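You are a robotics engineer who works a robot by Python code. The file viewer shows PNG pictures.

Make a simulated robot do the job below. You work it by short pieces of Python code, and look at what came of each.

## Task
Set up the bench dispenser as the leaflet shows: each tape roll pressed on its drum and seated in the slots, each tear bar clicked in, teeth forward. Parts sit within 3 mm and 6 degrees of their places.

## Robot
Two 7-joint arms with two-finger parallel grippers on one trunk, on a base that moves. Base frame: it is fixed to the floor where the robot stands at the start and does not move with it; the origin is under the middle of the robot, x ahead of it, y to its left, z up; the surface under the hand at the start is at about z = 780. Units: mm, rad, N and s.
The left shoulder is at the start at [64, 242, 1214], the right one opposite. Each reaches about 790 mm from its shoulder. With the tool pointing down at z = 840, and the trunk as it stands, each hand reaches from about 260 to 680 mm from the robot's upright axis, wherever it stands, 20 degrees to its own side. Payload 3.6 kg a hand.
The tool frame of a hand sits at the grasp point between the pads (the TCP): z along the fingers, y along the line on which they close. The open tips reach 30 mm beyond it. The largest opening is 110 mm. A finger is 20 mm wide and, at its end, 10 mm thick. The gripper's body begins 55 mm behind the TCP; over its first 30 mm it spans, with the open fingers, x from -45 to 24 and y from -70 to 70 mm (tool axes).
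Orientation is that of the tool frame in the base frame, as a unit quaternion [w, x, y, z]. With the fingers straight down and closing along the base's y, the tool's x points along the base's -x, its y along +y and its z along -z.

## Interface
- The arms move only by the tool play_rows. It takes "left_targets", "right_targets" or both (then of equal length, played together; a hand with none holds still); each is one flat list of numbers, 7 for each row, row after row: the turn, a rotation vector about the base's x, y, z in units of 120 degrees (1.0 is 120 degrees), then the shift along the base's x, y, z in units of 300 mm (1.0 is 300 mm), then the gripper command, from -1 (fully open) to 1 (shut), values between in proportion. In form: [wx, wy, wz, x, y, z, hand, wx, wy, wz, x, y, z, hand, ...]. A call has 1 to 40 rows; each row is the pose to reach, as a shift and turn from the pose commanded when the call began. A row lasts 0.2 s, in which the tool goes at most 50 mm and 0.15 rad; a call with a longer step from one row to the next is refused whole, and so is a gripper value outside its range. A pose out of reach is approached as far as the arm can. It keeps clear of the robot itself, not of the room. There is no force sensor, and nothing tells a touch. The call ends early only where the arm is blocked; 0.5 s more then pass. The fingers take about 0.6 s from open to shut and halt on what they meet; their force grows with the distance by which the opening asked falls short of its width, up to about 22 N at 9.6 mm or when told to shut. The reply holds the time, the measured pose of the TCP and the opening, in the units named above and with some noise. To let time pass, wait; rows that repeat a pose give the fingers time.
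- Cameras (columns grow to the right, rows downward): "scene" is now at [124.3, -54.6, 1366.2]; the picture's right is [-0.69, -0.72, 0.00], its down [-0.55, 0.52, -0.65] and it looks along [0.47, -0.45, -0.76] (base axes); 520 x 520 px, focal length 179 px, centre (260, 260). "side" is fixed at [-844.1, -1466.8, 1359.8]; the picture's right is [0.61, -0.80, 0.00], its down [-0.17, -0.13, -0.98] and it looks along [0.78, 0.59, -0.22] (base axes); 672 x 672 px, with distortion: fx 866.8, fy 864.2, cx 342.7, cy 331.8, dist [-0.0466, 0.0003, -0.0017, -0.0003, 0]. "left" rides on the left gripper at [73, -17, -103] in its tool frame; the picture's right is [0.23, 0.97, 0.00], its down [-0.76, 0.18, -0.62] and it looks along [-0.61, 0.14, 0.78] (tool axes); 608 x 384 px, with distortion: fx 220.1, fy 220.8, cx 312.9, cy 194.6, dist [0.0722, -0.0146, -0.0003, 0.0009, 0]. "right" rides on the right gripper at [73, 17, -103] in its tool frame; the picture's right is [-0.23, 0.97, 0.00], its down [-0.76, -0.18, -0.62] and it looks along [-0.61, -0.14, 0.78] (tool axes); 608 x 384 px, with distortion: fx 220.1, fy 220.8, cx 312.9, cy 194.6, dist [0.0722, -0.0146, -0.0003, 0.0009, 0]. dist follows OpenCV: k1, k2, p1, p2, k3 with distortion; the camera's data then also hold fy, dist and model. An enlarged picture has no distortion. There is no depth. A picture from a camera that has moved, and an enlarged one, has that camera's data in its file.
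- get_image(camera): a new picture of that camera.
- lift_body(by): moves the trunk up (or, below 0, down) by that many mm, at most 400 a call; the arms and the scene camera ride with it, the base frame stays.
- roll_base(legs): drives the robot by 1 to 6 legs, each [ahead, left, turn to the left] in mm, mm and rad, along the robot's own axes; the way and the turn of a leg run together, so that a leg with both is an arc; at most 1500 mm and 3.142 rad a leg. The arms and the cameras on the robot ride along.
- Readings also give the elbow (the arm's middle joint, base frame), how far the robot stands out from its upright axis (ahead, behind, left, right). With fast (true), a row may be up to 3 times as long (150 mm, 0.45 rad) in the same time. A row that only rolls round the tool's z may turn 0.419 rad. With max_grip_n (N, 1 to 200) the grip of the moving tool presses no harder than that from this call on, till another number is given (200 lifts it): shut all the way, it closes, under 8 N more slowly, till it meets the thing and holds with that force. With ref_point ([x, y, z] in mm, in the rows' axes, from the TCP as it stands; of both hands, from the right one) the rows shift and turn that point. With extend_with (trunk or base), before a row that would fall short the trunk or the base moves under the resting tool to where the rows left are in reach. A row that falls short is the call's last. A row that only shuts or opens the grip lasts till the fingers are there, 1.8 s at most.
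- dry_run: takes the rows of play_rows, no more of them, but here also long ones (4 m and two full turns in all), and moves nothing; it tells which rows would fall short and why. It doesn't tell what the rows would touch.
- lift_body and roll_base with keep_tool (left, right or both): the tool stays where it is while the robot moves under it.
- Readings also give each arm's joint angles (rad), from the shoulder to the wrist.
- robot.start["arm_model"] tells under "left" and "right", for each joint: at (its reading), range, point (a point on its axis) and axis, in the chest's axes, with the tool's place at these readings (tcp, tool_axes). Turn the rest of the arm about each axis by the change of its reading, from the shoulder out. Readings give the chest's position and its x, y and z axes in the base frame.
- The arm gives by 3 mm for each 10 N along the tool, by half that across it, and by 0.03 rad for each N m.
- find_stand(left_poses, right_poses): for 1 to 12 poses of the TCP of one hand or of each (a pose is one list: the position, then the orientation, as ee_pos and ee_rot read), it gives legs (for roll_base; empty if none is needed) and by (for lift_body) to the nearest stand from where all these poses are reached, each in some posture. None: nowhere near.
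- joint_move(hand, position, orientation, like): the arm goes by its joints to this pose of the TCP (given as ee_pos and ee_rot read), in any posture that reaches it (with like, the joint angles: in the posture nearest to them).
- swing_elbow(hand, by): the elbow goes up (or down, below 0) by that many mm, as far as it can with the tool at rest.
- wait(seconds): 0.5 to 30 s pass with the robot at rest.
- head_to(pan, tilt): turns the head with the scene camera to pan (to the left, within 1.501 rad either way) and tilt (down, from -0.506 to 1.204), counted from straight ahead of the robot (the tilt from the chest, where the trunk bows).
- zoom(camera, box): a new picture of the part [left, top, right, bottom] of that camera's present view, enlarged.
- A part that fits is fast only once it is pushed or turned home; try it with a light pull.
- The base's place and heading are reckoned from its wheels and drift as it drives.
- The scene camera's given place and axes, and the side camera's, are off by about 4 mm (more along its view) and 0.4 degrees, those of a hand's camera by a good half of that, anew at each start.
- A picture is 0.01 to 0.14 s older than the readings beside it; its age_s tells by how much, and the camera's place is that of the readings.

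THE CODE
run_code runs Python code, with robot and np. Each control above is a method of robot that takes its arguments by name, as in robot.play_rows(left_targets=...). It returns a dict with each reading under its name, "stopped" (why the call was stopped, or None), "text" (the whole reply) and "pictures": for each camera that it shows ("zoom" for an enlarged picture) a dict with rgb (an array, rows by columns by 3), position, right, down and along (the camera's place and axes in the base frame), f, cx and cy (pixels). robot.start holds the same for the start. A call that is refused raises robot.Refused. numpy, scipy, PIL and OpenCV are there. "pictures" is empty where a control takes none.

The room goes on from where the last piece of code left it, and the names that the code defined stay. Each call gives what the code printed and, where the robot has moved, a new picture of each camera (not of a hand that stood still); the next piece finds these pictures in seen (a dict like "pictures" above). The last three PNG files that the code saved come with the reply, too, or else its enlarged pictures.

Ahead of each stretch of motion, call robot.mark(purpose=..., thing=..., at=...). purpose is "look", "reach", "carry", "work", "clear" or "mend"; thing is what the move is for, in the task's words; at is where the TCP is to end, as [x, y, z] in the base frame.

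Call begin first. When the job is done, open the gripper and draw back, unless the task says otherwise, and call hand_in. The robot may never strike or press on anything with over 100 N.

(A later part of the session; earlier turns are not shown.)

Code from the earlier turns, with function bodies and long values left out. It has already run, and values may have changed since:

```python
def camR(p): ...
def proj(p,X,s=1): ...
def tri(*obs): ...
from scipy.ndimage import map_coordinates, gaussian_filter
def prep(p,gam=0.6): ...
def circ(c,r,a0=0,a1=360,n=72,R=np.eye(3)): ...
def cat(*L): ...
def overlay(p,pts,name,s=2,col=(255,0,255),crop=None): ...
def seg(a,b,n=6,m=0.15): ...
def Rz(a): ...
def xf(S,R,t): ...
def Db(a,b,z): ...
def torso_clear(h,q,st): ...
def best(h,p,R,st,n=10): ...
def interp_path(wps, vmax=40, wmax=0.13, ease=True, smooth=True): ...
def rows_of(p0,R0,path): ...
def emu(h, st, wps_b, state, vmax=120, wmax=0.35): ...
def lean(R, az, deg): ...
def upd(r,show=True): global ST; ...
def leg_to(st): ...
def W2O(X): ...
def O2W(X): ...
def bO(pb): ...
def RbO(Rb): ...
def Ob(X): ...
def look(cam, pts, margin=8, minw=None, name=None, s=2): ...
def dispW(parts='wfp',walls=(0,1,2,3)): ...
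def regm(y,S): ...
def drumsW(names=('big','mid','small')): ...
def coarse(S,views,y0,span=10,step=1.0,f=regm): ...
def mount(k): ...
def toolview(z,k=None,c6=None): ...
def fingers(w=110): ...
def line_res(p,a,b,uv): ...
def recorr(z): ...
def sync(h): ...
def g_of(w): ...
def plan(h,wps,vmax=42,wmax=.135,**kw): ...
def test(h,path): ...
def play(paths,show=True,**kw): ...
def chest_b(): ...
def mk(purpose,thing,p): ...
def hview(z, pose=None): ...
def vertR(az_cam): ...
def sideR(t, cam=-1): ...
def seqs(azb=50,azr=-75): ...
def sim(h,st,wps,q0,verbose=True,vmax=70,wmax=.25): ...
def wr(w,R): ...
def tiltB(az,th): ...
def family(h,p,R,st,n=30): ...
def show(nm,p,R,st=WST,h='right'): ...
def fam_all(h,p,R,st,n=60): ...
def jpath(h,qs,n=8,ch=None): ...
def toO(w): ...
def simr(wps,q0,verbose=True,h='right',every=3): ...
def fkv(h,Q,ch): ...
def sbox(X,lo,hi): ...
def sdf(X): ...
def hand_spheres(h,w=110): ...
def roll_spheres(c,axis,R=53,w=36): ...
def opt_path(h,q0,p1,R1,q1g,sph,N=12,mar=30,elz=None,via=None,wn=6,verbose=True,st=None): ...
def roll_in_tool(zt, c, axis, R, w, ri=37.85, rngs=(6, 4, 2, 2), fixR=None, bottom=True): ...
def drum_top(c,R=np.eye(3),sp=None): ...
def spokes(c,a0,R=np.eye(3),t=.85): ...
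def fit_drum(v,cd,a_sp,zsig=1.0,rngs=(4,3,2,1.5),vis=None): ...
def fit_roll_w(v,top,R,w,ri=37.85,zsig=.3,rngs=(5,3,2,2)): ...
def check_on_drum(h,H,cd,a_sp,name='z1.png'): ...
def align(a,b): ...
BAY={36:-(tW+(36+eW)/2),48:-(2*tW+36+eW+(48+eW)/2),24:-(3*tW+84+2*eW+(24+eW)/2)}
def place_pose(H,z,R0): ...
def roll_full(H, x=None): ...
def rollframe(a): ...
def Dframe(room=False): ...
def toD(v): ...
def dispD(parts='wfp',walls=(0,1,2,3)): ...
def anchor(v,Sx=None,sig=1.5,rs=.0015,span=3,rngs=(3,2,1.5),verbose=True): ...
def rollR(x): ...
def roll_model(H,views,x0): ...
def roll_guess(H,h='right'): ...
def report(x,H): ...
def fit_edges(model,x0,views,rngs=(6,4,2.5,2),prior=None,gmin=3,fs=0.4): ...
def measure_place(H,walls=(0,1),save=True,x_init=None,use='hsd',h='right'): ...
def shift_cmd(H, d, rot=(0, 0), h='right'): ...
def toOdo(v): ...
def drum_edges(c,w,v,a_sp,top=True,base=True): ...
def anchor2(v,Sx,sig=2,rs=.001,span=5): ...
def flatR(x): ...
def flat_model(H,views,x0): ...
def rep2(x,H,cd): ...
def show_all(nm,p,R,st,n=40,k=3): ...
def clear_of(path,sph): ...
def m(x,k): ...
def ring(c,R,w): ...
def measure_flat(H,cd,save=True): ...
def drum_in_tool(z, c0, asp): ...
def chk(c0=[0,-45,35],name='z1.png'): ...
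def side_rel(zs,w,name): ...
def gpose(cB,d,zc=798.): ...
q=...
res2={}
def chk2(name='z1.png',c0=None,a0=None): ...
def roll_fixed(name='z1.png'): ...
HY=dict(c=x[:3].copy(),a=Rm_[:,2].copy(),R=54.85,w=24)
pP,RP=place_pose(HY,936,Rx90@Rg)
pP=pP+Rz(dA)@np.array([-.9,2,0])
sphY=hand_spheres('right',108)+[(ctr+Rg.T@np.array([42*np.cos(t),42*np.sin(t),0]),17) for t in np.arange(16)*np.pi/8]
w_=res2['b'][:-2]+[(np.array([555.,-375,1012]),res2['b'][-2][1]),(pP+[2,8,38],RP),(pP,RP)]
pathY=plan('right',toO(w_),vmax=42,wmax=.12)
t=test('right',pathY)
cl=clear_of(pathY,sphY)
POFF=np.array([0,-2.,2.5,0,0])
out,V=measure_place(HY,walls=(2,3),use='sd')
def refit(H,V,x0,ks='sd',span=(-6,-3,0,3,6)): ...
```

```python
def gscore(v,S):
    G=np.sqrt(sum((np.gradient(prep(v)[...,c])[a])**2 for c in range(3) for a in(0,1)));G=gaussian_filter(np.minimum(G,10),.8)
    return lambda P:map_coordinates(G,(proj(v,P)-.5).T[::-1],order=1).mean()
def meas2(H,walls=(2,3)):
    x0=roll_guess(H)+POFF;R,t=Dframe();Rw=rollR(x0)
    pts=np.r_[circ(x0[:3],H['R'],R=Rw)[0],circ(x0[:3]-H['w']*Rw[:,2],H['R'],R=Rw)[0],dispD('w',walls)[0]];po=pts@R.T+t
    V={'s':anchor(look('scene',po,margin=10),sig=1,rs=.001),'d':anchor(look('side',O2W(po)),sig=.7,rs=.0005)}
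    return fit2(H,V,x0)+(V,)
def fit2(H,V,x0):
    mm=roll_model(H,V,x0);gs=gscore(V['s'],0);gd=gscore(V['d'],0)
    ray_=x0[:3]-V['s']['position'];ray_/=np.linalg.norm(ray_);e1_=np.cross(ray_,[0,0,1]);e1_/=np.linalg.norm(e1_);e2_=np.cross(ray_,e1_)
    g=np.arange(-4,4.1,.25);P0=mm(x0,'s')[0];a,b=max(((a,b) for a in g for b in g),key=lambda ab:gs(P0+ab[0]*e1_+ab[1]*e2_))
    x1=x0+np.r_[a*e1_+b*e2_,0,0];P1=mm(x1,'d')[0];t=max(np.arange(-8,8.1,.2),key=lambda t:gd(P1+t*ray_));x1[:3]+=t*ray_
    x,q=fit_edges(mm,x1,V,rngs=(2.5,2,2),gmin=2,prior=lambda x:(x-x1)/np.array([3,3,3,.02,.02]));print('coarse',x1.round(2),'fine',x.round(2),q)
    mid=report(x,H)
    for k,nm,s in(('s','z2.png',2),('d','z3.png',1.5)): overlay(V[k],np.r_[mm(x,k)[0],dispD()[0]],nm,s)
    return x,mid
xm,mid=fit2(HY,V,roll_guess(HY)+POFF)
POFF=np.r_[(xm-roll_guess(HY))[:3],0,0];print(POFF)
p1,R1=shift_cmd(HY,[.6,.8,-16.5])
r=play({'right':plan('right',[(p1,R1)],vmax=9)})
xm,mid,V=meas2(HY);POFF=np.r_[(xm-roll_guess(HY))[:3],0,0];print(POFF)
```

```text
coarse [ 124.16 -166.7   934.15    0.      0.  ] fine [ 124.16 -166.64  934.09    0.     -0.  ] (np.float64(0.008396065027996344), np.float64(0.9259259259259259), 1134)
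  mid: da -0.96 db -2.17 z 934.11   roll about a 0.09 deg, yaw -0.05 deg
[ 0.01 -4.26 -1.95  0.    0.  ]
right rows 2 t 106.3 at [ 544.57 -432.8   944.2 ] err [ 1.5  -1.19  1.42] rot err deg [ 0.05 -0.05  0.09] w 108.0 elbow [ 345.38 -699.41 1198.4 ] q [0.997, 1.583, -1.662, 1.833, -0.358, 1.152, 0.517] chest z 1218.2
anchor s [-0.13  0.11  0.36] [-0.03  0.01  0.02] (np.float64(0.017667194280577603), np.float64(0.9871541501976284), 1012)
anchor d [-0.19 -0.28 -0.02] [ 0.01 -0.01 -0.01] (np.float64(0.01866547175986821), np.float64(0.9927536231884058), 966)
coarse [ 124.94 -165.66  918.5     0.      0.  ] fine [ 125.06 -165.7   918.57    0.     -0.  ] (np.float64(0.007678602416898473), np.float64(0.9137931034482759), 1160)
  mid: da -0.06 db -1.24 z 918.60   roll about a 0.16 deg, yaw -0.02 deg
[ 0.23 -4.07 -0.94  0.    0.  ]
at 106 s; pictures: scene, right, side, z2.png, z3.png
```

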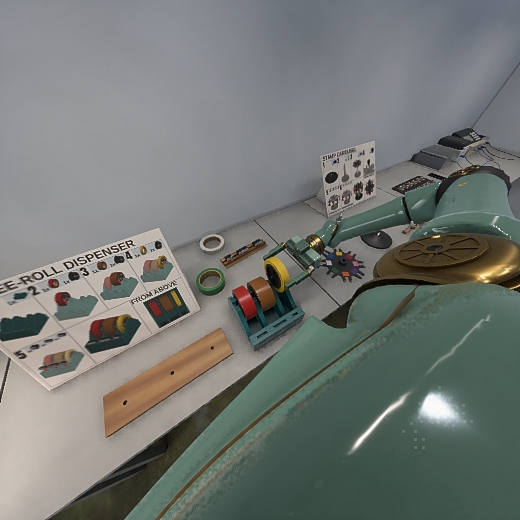

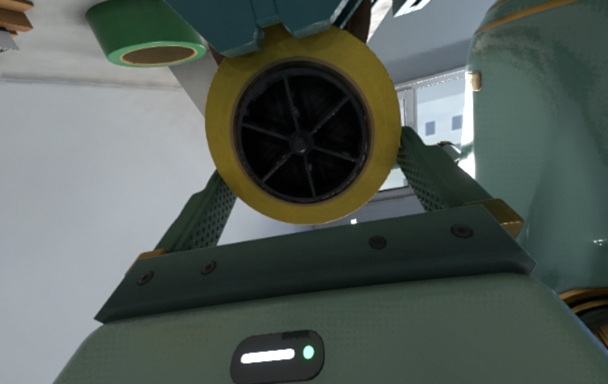

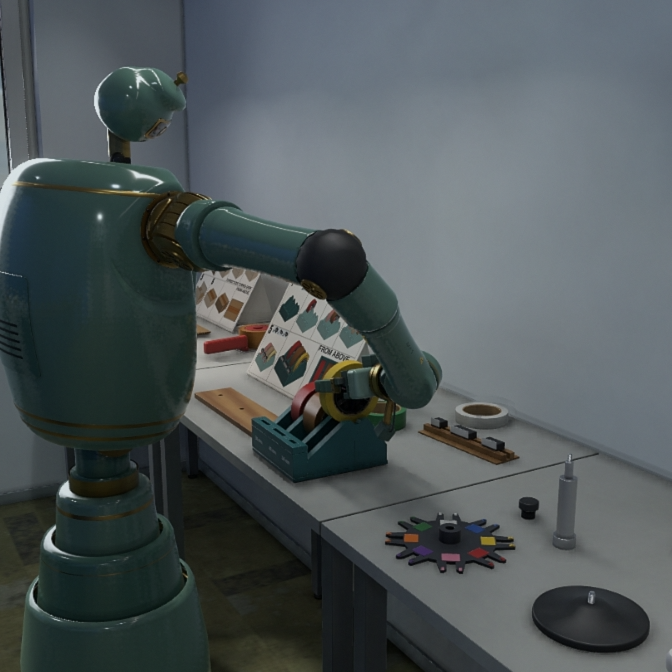

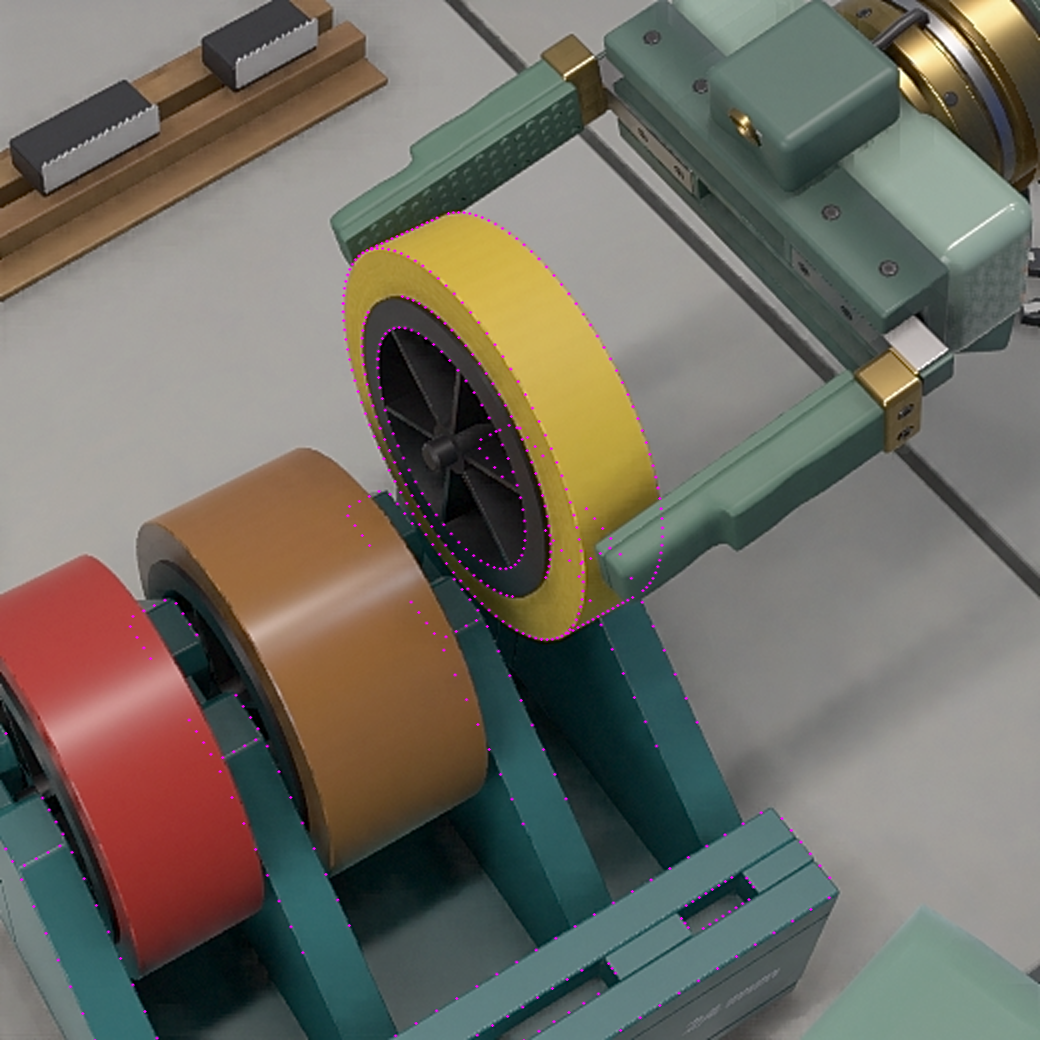

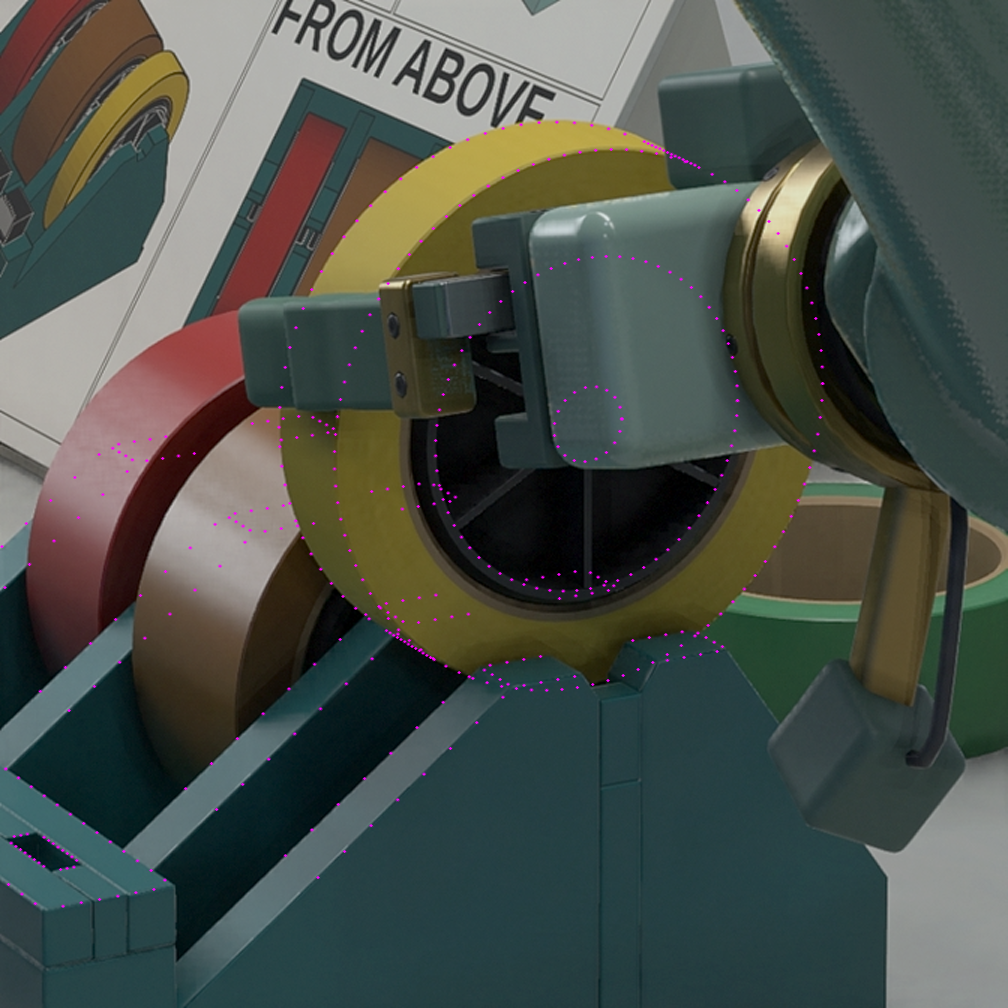

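```python
pa,Ra=shift_cmd(HY,[0,.9,-3]);pb_,Rb2=shift_cmd(HY,[0,.9,-38])
r=play({'right':[(pa,Ra,1.)]+[(pa+(pb_-pa)*t,Ra,1.) for t in(.2,.45,.75,1)]})
xm,mid,V=meas2(HY);POFF=np.r_[(xm-roll_guess(HY))[:3],0,0];print(POFF)
x,Rm_=chk2(c0=HY['c'],a0=HY['a'])
```

```text
right rows 5 t 107.7 at [ 540.85 -431.25  905.5 ] err [-2.24 -0.52  0.72] rot err deg [ 0.05 -0.05  0.09] w 108.0 elbow [ 366.89 -690.45 1177.3 ] q [0.937, 1.494, -1.691, 1.74, -0.312, 1.157, 0.407] chest z 1218.2
anchor s [-0.07  0.08  0.24] [-0.02  0.    0.02] (np.float64(0.011993719298960093), np.float64(0.9891304347826086), 1012)
anchor d [-0.04  0.04  0.  ] [ 0.01 -0.01 -0.01] (np.float64(0.009609071605897069), np.float64(0.9895068205666316), 953)
coarse [ 123.95 -164.17  880.19    0.      0.  ] fine [ 124.13 -164.33  880.04   -0.      0.  ] (np.float64(0.005124440022660455), np.float64(0.9380362249761678), 1049)
  mid: da -1.00 db 0.13 z 880.03   roll about a -0.02 deg, yaw 0.02 deg
[-0.7  -3.59 -1.47  0.    0.  ]
roll top in tool [16.45  0.44 14.45] axis [ 0.13  0.06 -0.99] (np.float64(0.00022870524647444768), np.float64(0.9583333333333334), 384) bench [ 542.9  -421.08  885.11] axis deg [ -5.06 -56.59   7.47]
at 108 s; pictures: scene, right, side, z2.png, z3.png, z1.png
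```

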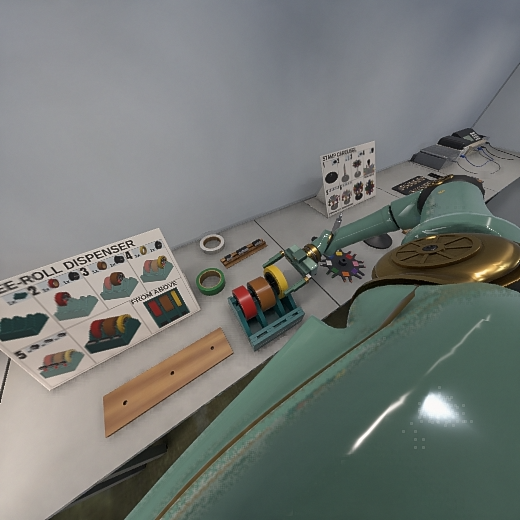

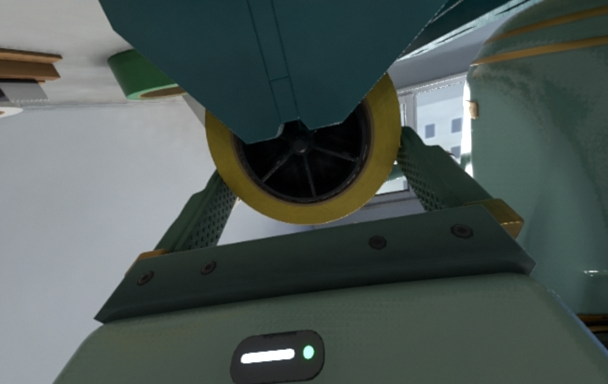

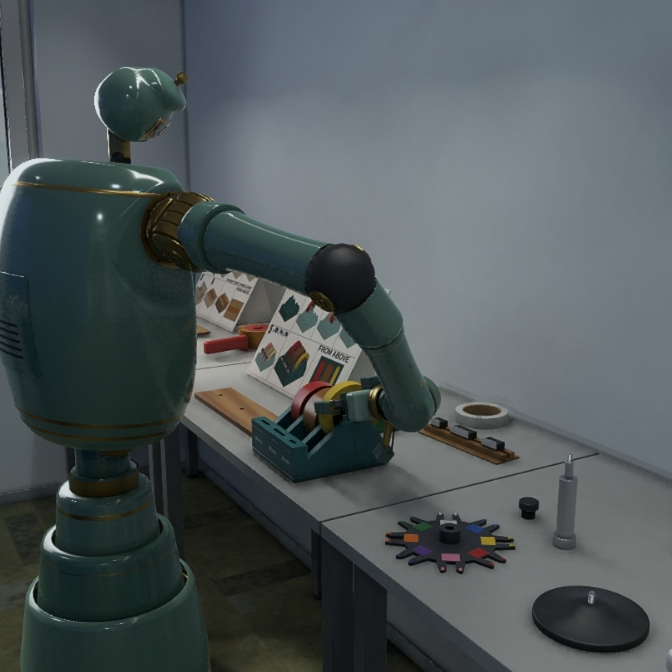

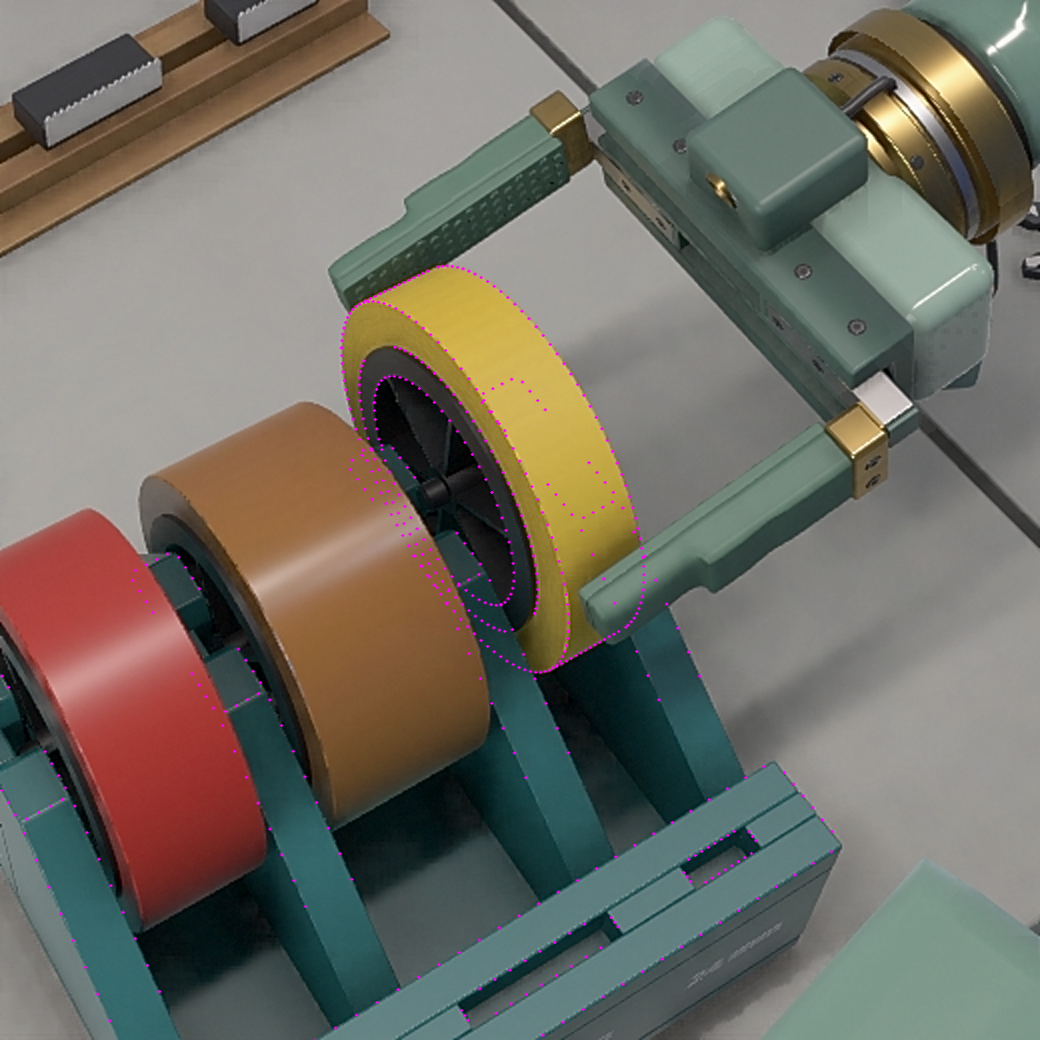

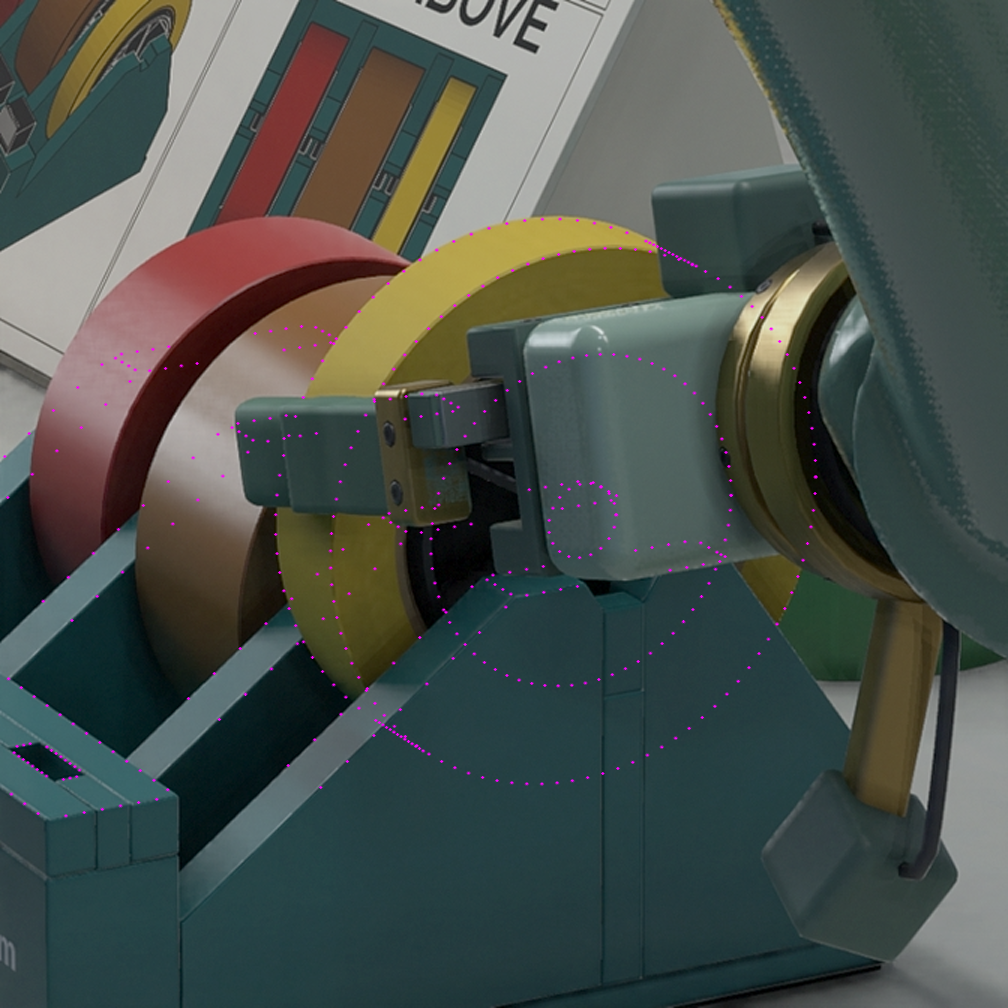

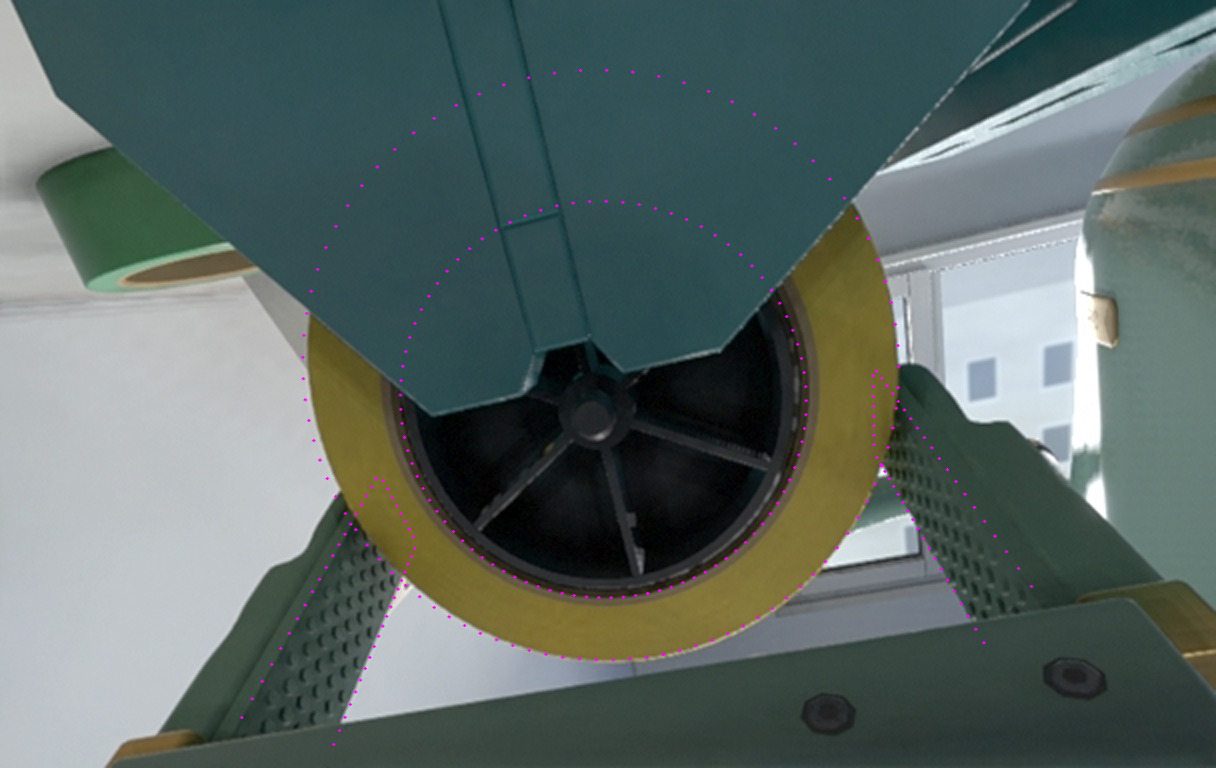

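```python
pa,Ra=shift_cmd(HY,[.9,-.2,-4]);pb_,Rb2=shift_cmd(HY,[.9,-.2,-29.2])
r=play({'right':[(pa,Ra,1.)]+[(pa+(pb_-pa)*t,Ra,1.) for t in(.25,.55,.82,1)]})
POFF=POFF+[0,0,1.5,0,0]
xm,mid,V=meas2(HY)
```

```text
right rows 5 t 108.9 at [ 543.15 -431.78  878.2 ] err [-0.83 -0.83  2.62] rot err deg [0.3  0.2  0.24] w 108.0 elbow [ 380.32 -682.7  1158.4 ] q [0.894, 1.419, -1.703, 1.646, -0.29, 1.185, 0.337] chest z 1217.4
anchor s [-0.05 -0.04  0.02] [-0.03  0.    0.03] (np.float64(0.0026114687013435033), np.float64(0.9873540856031129), 1028)
anchor d [-0.01 -0.06  0.07] [ 0.01  0.   -0.01] (np.float64(0.0048929913297023975), np.float64(0.9947312961011591), 949)
coarse [ 124.9  -163.77  852.58    0.01    0.  ] fine [ 125.07 -164.16  852.46   -0.      0.  ] (np.float64(0.011702209711173132), np.float64(0.935), 1000)
  mid: da -0.07 db 0.30 z 852.44   roll about a -0.08 deg, yaw 0.08 deg
at 109 s; pictures: scene, right, side, z2.png, z3.png
```

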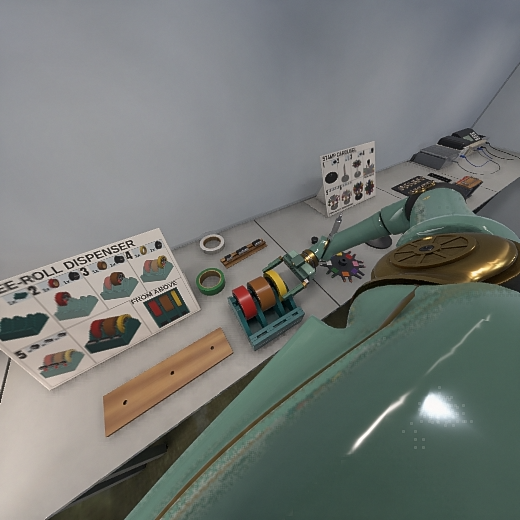

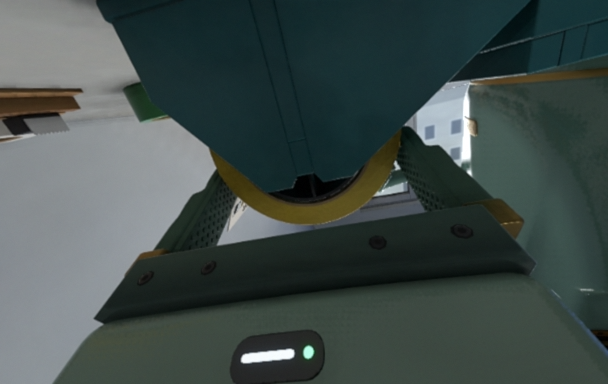

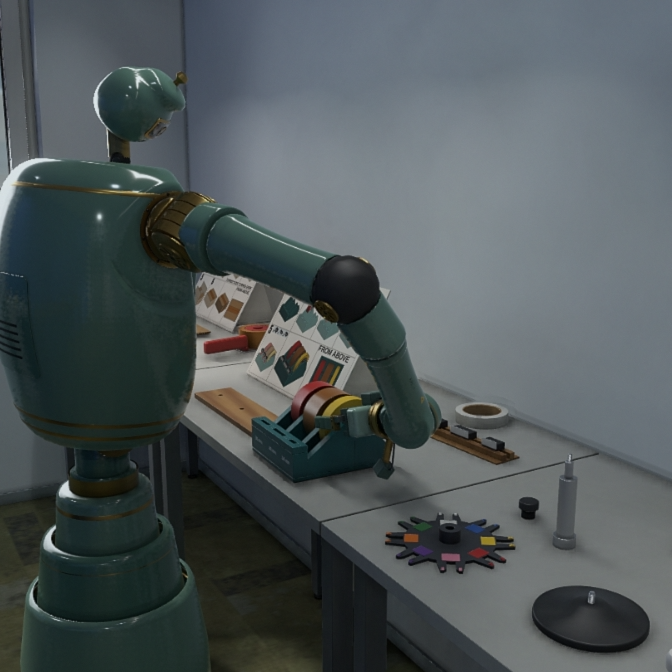

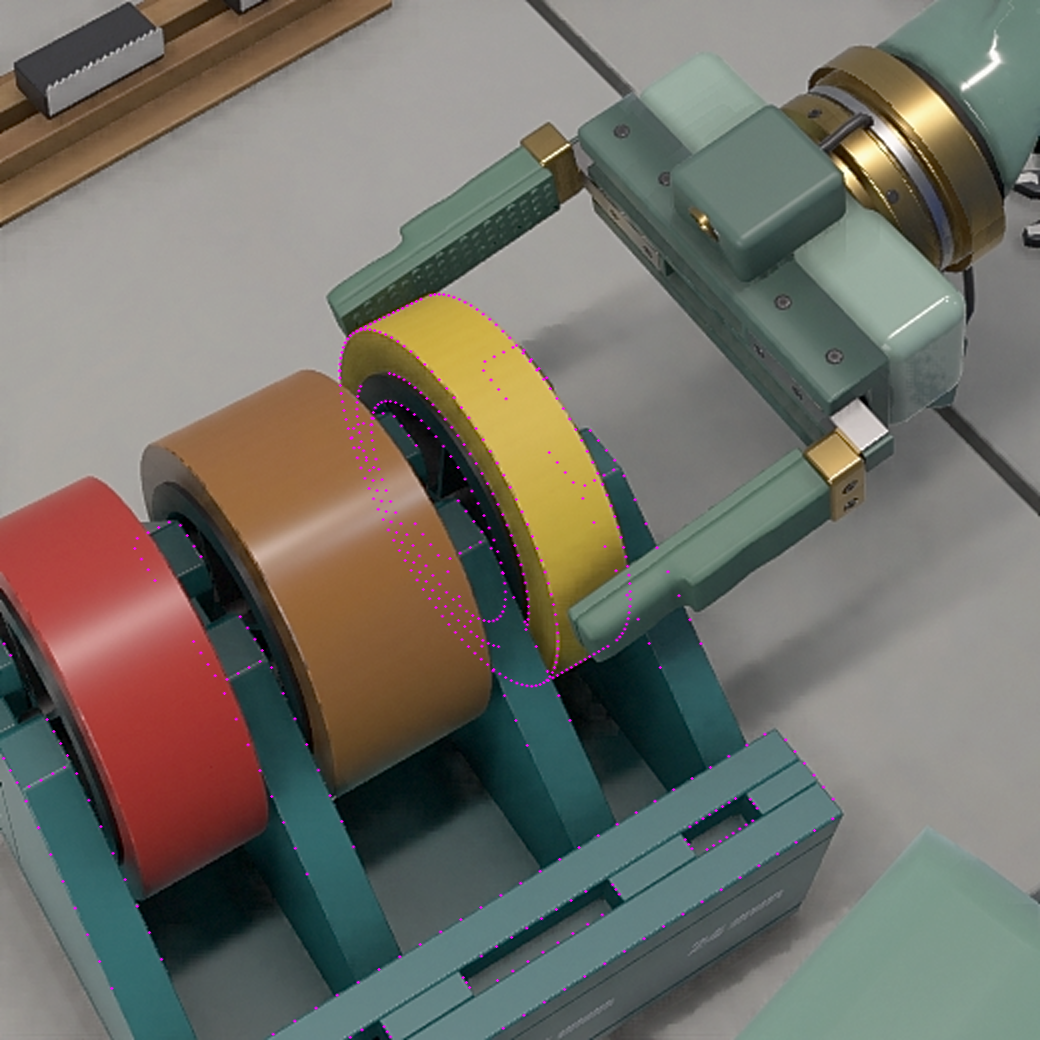

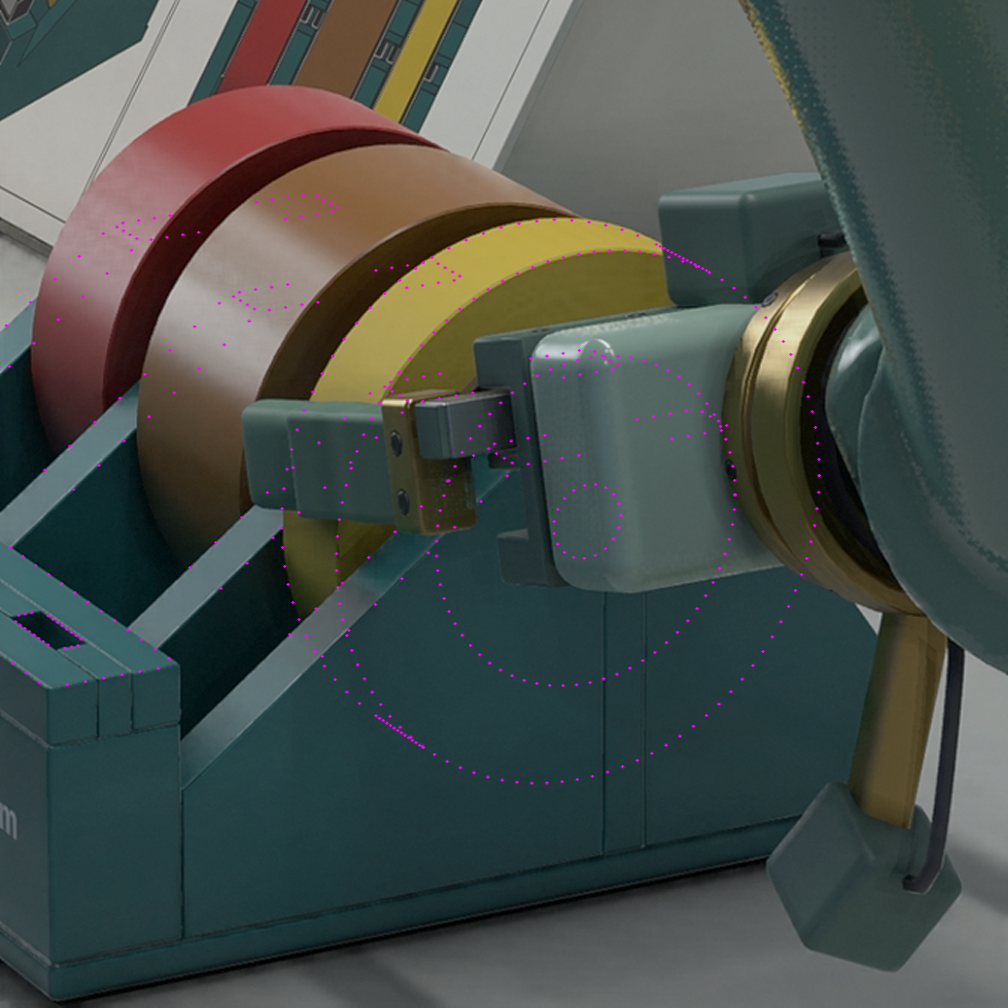

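```python
railpts=np.array([bO([u,v,z]) for u in(755,825) for v in(-320,-545) for z in(778,812)])
zsb=look('scene',railpts,margin=3,name='z1.png',s=2.5)
zdb=look('side',O2W(railpts),margin=3,name='z2.png',s=2)
r=robot.zoom(camera='right',box=[0,60,130,142]);overlay(r['pictures']['zoom'],np.zeros((0,3)),'z3.png',2)
```

```text
at 109 s; pictures: z1.png, z2.png, z3.png
```

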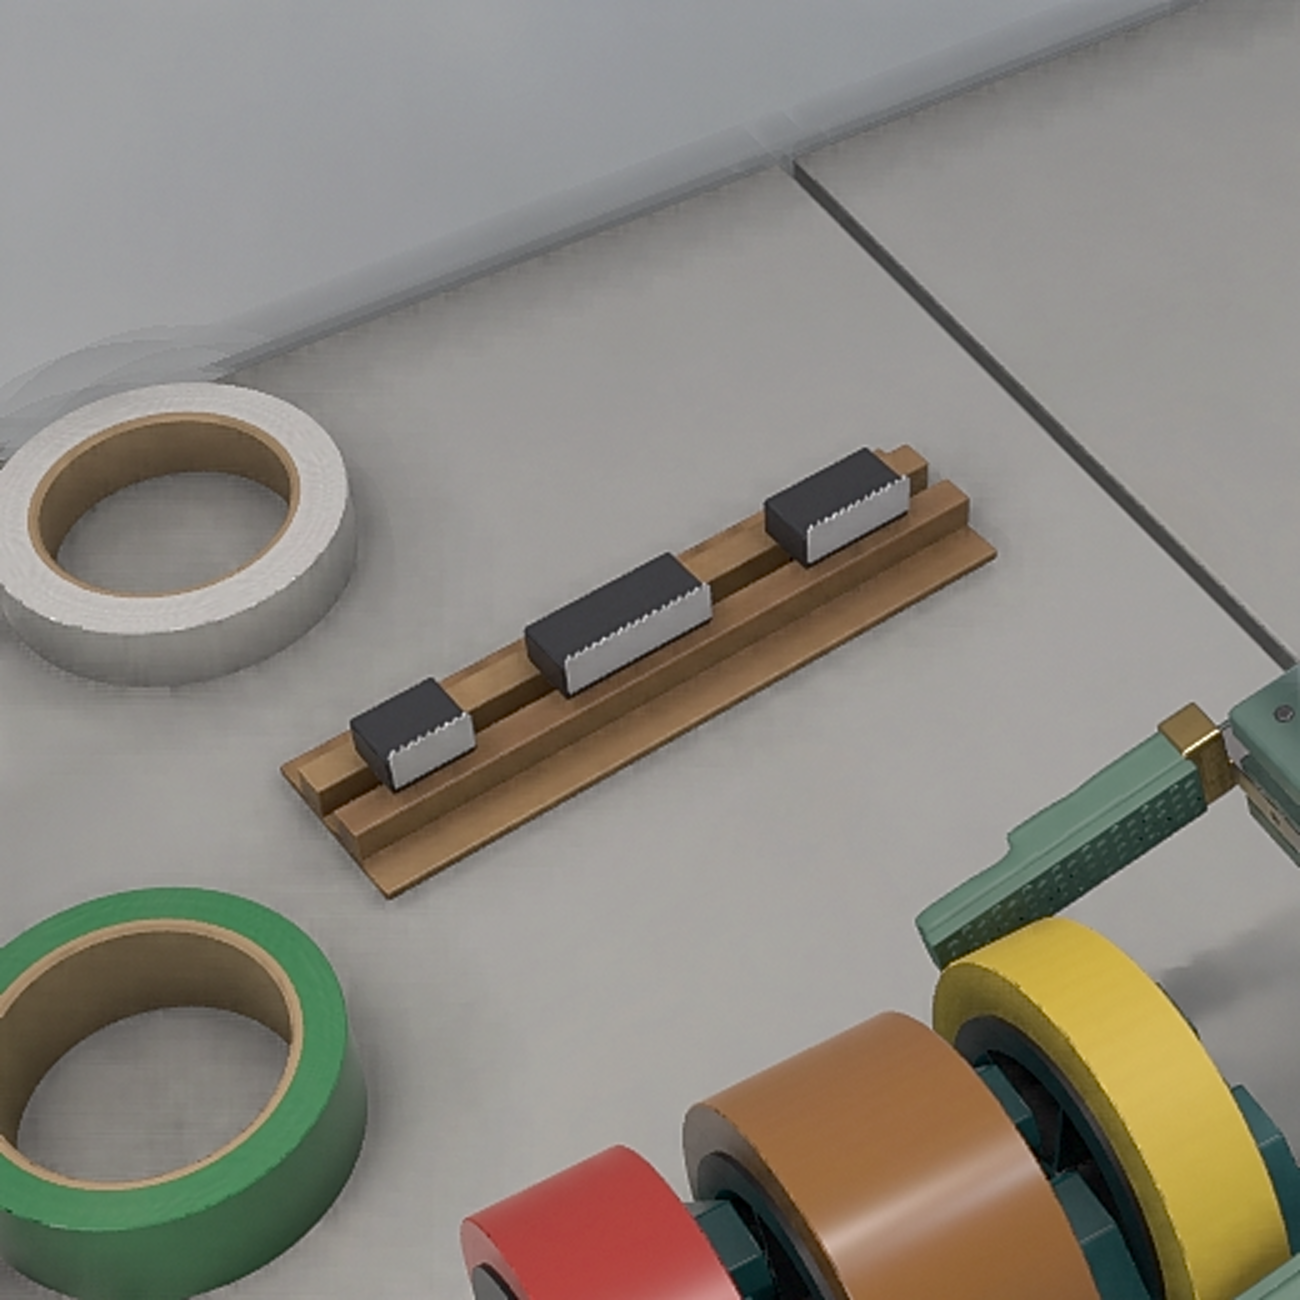

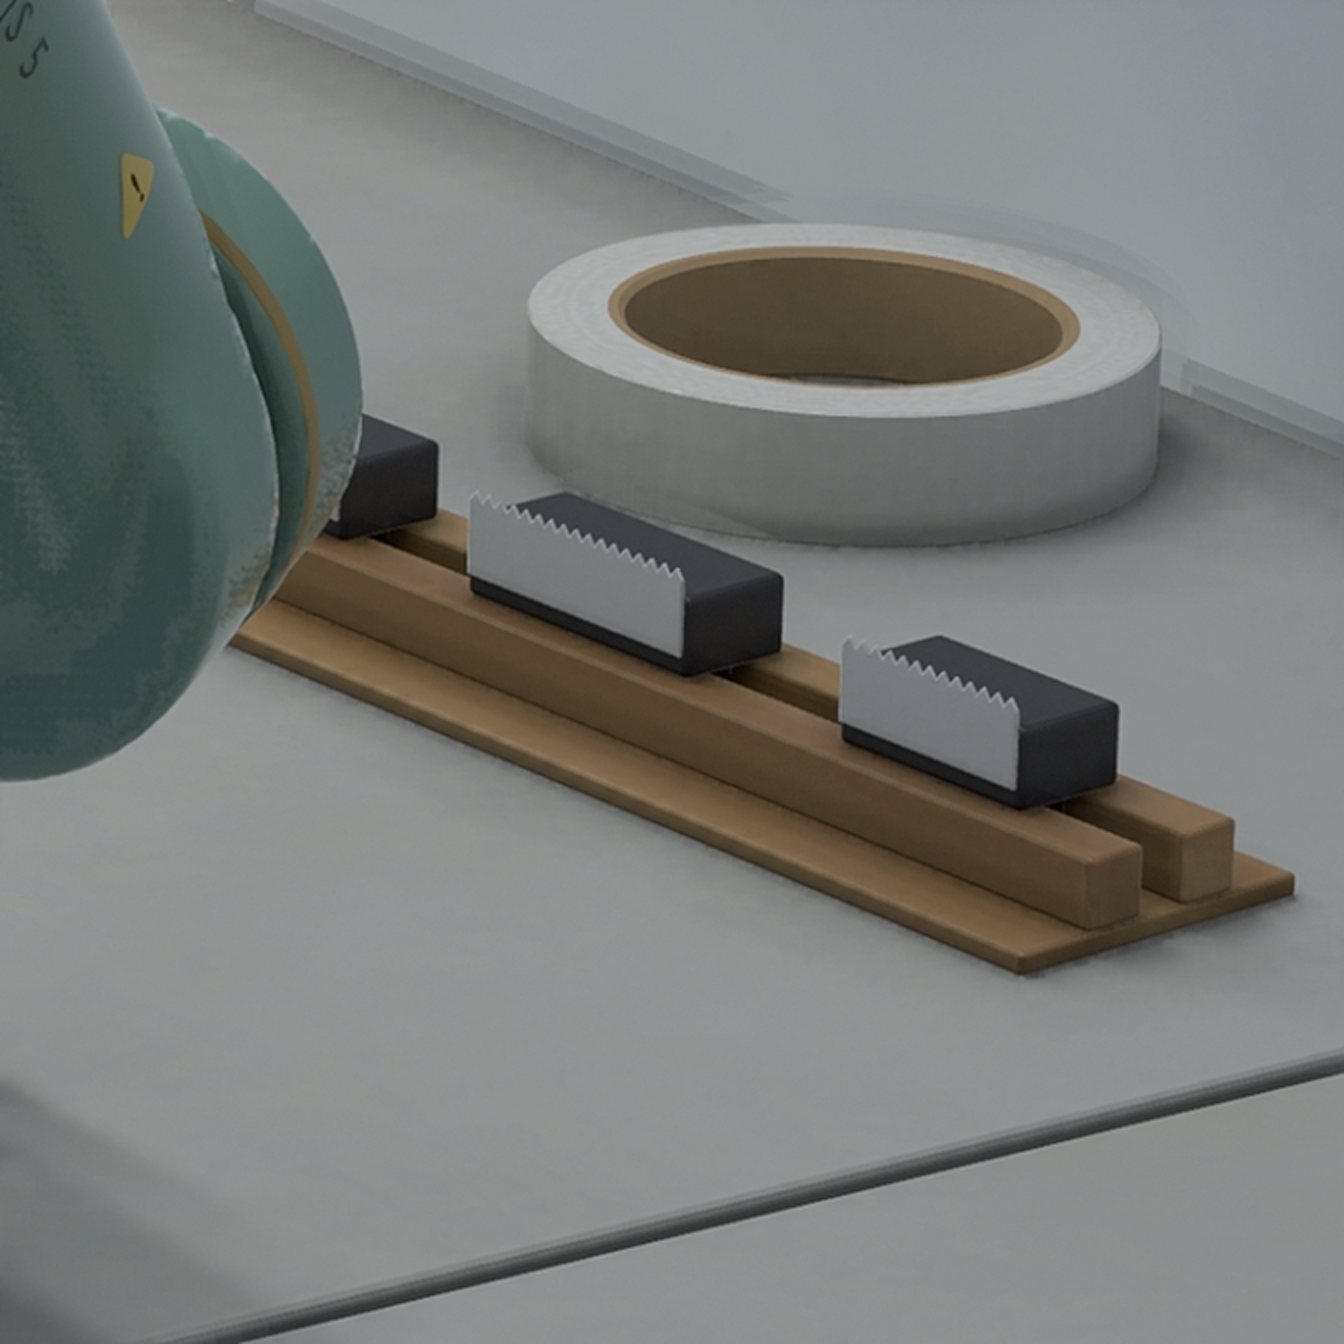

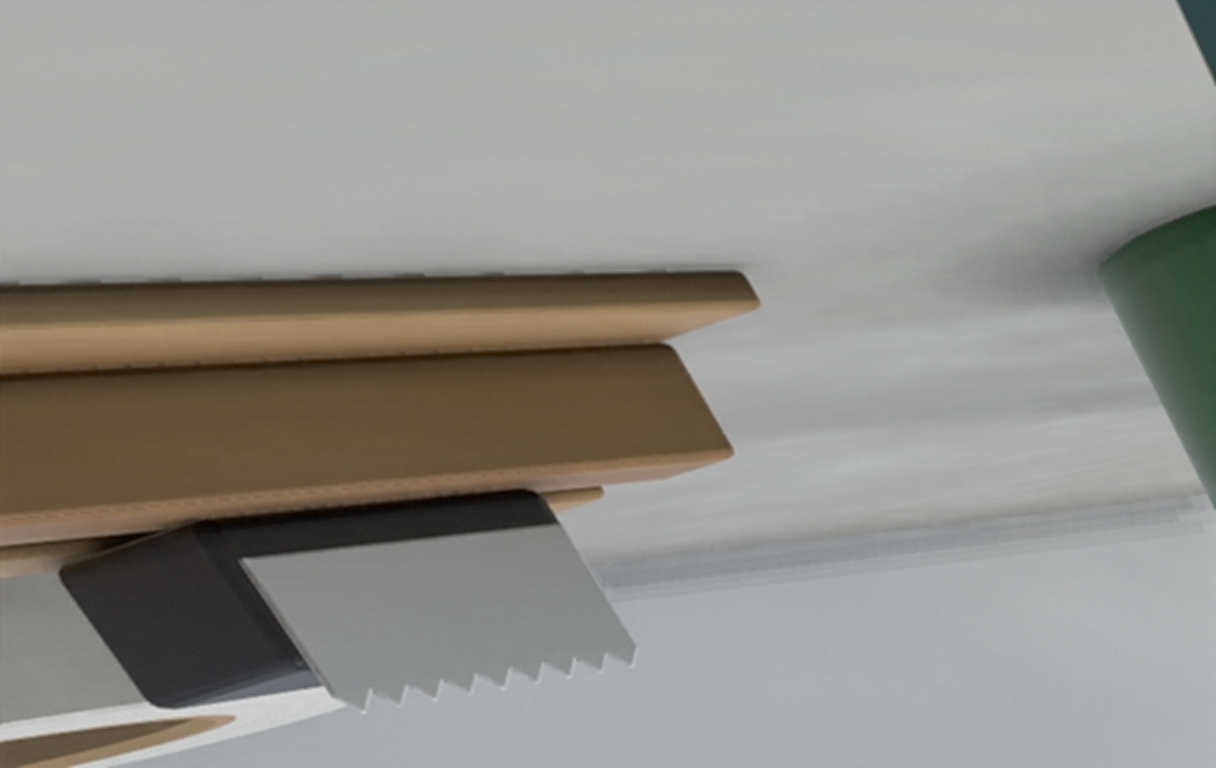

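```python
vd=toOdo(zdb)
def T2(a,b):
    X,e=tri((zsb,a,2.5),(vd,b,2));return Ob(X).round(1),e.round(1)
print('36 top back right',T2((867,447),(1120,702)))
print('36 top back left',T2((764,501),(940,634)))
print('36 bottom front left',T2((807,565),(840,738)))
print('36 bottom front right',T2((910,508),(1020,809)))
print('48 top back right',T2((668,552),(784,574)))
print('48 top back left',T2((525,628),(566,491)))
print('48 bottom front left',T2((568,696),(470,591)))
print('48 bottom front right',T2((712,616),(686,676)))
print('24 top back right',T2((431,677),(439,442)))
print('rib front right top',T2((969,497),(1088,864)), 'rib back corner', T2((947,479),(1142,847)),'back rib',T2((928,463),(1182,835)),T2((907,445),(1235,820)))
def bar_local(w,g,cam):
    D,Hh,e=g;L=(w+e)/2;d=D/2;E=[]
    # origin: middle of the block's underside; x back, y left
    E+=[seg([d,-L,Hh],[d,L,Hh],14,.08),seg([-d+3,L,Hh],[d,L,Hh],7),seg([-d+3,-L,Hh],[d,-L,Hh],7)]
    if cam[0]<-d: E+=[seg([-d,-L,0],[-d,L,0],14,.08),seg([-d,-L,0],[-d,-L,Hh],5),seg([-d,L,0],[-d,L,Hh],5)]
    if cam[0]>d: E+=[seg([d,-L,0],[d,L,0],14,.08),seg([d,-L,0],[d,-L,Hh],5),seg([d,L,0],[d,L,Hh],5)]
    for s in(-1,1):
        if cam[1]*s>L: E+=[seg([-d,s*L,0],[d,s*L,0],8),seg([d,s*L,0],[d,s*L,Hh],6)]
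    return cat(*E)
def toB(v):
    o=dict(v);o['position']=Ob(v['position']);o['right'],o['down'],o['along']=(RbO(np.eye(3)).T@camR(v)).T;return o
VB={'s':toB(zsb),'d':toB(vd)}
WS=(36,48,24)
def mb(x,k):
    L=[]
    for i,w in enumerate(WS):
        if k=='d' and w==24: continue
        c=np.r_[x[3*i:3*i+2],x[9]];R=Rz(x[3*i+2]);L.append(xf(bar_local(w,x[10:13],R.T@(VB[k]['position']-c)),R,c))
    return cat(*L)
x0=np.array([805.5,-502.3,.1,797.2,-421.8,.1,790.2,-351.6,.1,792,21,12.5,3])
xb_,q=fit_edges(mb,x0,VB,rngs=(8,6,4,3,2),gmin=2);print(xb_.round(3),np.degrees(xb_[[2,5,8]]),q)
overlay(VB['s'],mb(xb_,'s')[0],'z1.png',2.5);overlay(VB['d'],mb(xb_,'d')[0],'z2.png',2)
```

```text
36 top back right (array([ 815.1, -519.2,  808.2]), array([0.6, 0.6]))
36 top back left (array([ 811.6, -480.2,  808. ]), array([0.4, 0.4]))
36 bottom front left (array([ 790.9, -482.6,  795.8]), array([0.4, 0.4]))
36 bottom front right (array([ 794.5, -521.9,  796.1]), array([0.4, 0.4]))
48 top back right (array([ 808.3, -445.2,  807.9]), array([0.4, 0.4]))
48 top back left (array([ 803.1, -394.9,  808. ]), array([0.2, 0.2]))
48 bottom front left (array([ 782.9, -397. ,  795.3]), array([0.4, 0.4]))
48 bottom front right (array([ 787.7, -447.8,  795.7]), array([0.5, 0.5]))
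24 top back right (array([ 800.5, -363.5,  807.8]), array([0.2, 0.2]))
rib front right top (array([ 791.3, -541.4,  793.9]), array([0., 0.])) rib back corner (array([ 802.3, -540.5,  793.9]), array([0.4, 0.4])) back rib (array([ 811.4, -539.4,  793.9]), array([0.3, 0.3])) (array([ 822.4, -538.6,  793.8]), array([0.6, 0.6]))
Traceback (most recent call last):
  File "code104", line 34, in <module>
    xb_,q=fit_edges(mb,x0,VB,rngs=(8,6,4,3,2),gmin=2);print(xb_.round(3),np.degrees(xb_[[2,5,8]]),q)
          ~~~~~~~~~^^^^^^^^^^^^^^^^^^^^^^^^^^^^^^^^^^
  File "code52", line 5, in fit_edges
    return _fe(model,x0,views,rngs,pr,gmin,fs)
  File "code10", line 28, in fit_edges
    s=least_squares(f,x,loss='cauchy',f_scale=fs,x_scale='jac'); x=s.x
  File "code10", line 25, in f
    r=[(((proj(p,model(x,k)[0])-T[k][0])*T[k][1]).sum(1))[T[k][2]] for k,p in views.items()]
          ~~~~~~~~~~~~~~~~~~~~~^~~~~~~~
ValueError: operands could not be broadcast together with shapes (212,2) (198,2)
at 109 s; pictures: none, as the robot has not moved
```

```python
x0=np.array([803.0,-501.0,.095,795.5,-421.2,.095,788.7,-351.2,.095,795,21,13.2,3.5])
CAMS={k:[Rz(x0[3*i+2]).T@(VB[k]['position']-np.r_[x0[3*i:3*i+2],795]) for i in range(3)] for k in VB}
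def mb(x,k):
    L=[]
    for i,w in enumerate(WS):
        if k=='d' and w==24: continue
        c=np.r_[x[3*i:3*i+2],x[9]];R=Rz(x[3*i+2]);cam=CAMS[k][i]*[1,1,1];cam[1]=np.sign(cam[1])*100 if abs(cam[1])>60 else 0
        L.append(xf(bar_local(w,x[10:13],cam),R,c))
    return cat(*L)
xb_,q=fit_edges(mb,x0,VB,rngs=(5,4,3,2,2),gmin=2,fs=1.);print(xb_.round(3),np.degrees(xb_[[2,5,8]]),q)
overlay(VB['s'],mb(xb_,'s')[0],'z1.png',4,crop=(450,650,1650,1500));overlay(VB['d'],mb(xb_,'d')[0],'z2.png',3,crop=(600,650,1900,1450))
```

```text
[ 803.   -500.56    0.1   794.97 -420.86    0.1   788.04 -351.11    0.1   795.13   21.36   12.99    3.07] [5.69 5.77 5.84] (np.float64(0.3041561236276385), np.float64(0.8529411764705882), 272)
at 109 s; pictures: z1.png, z2.png
```

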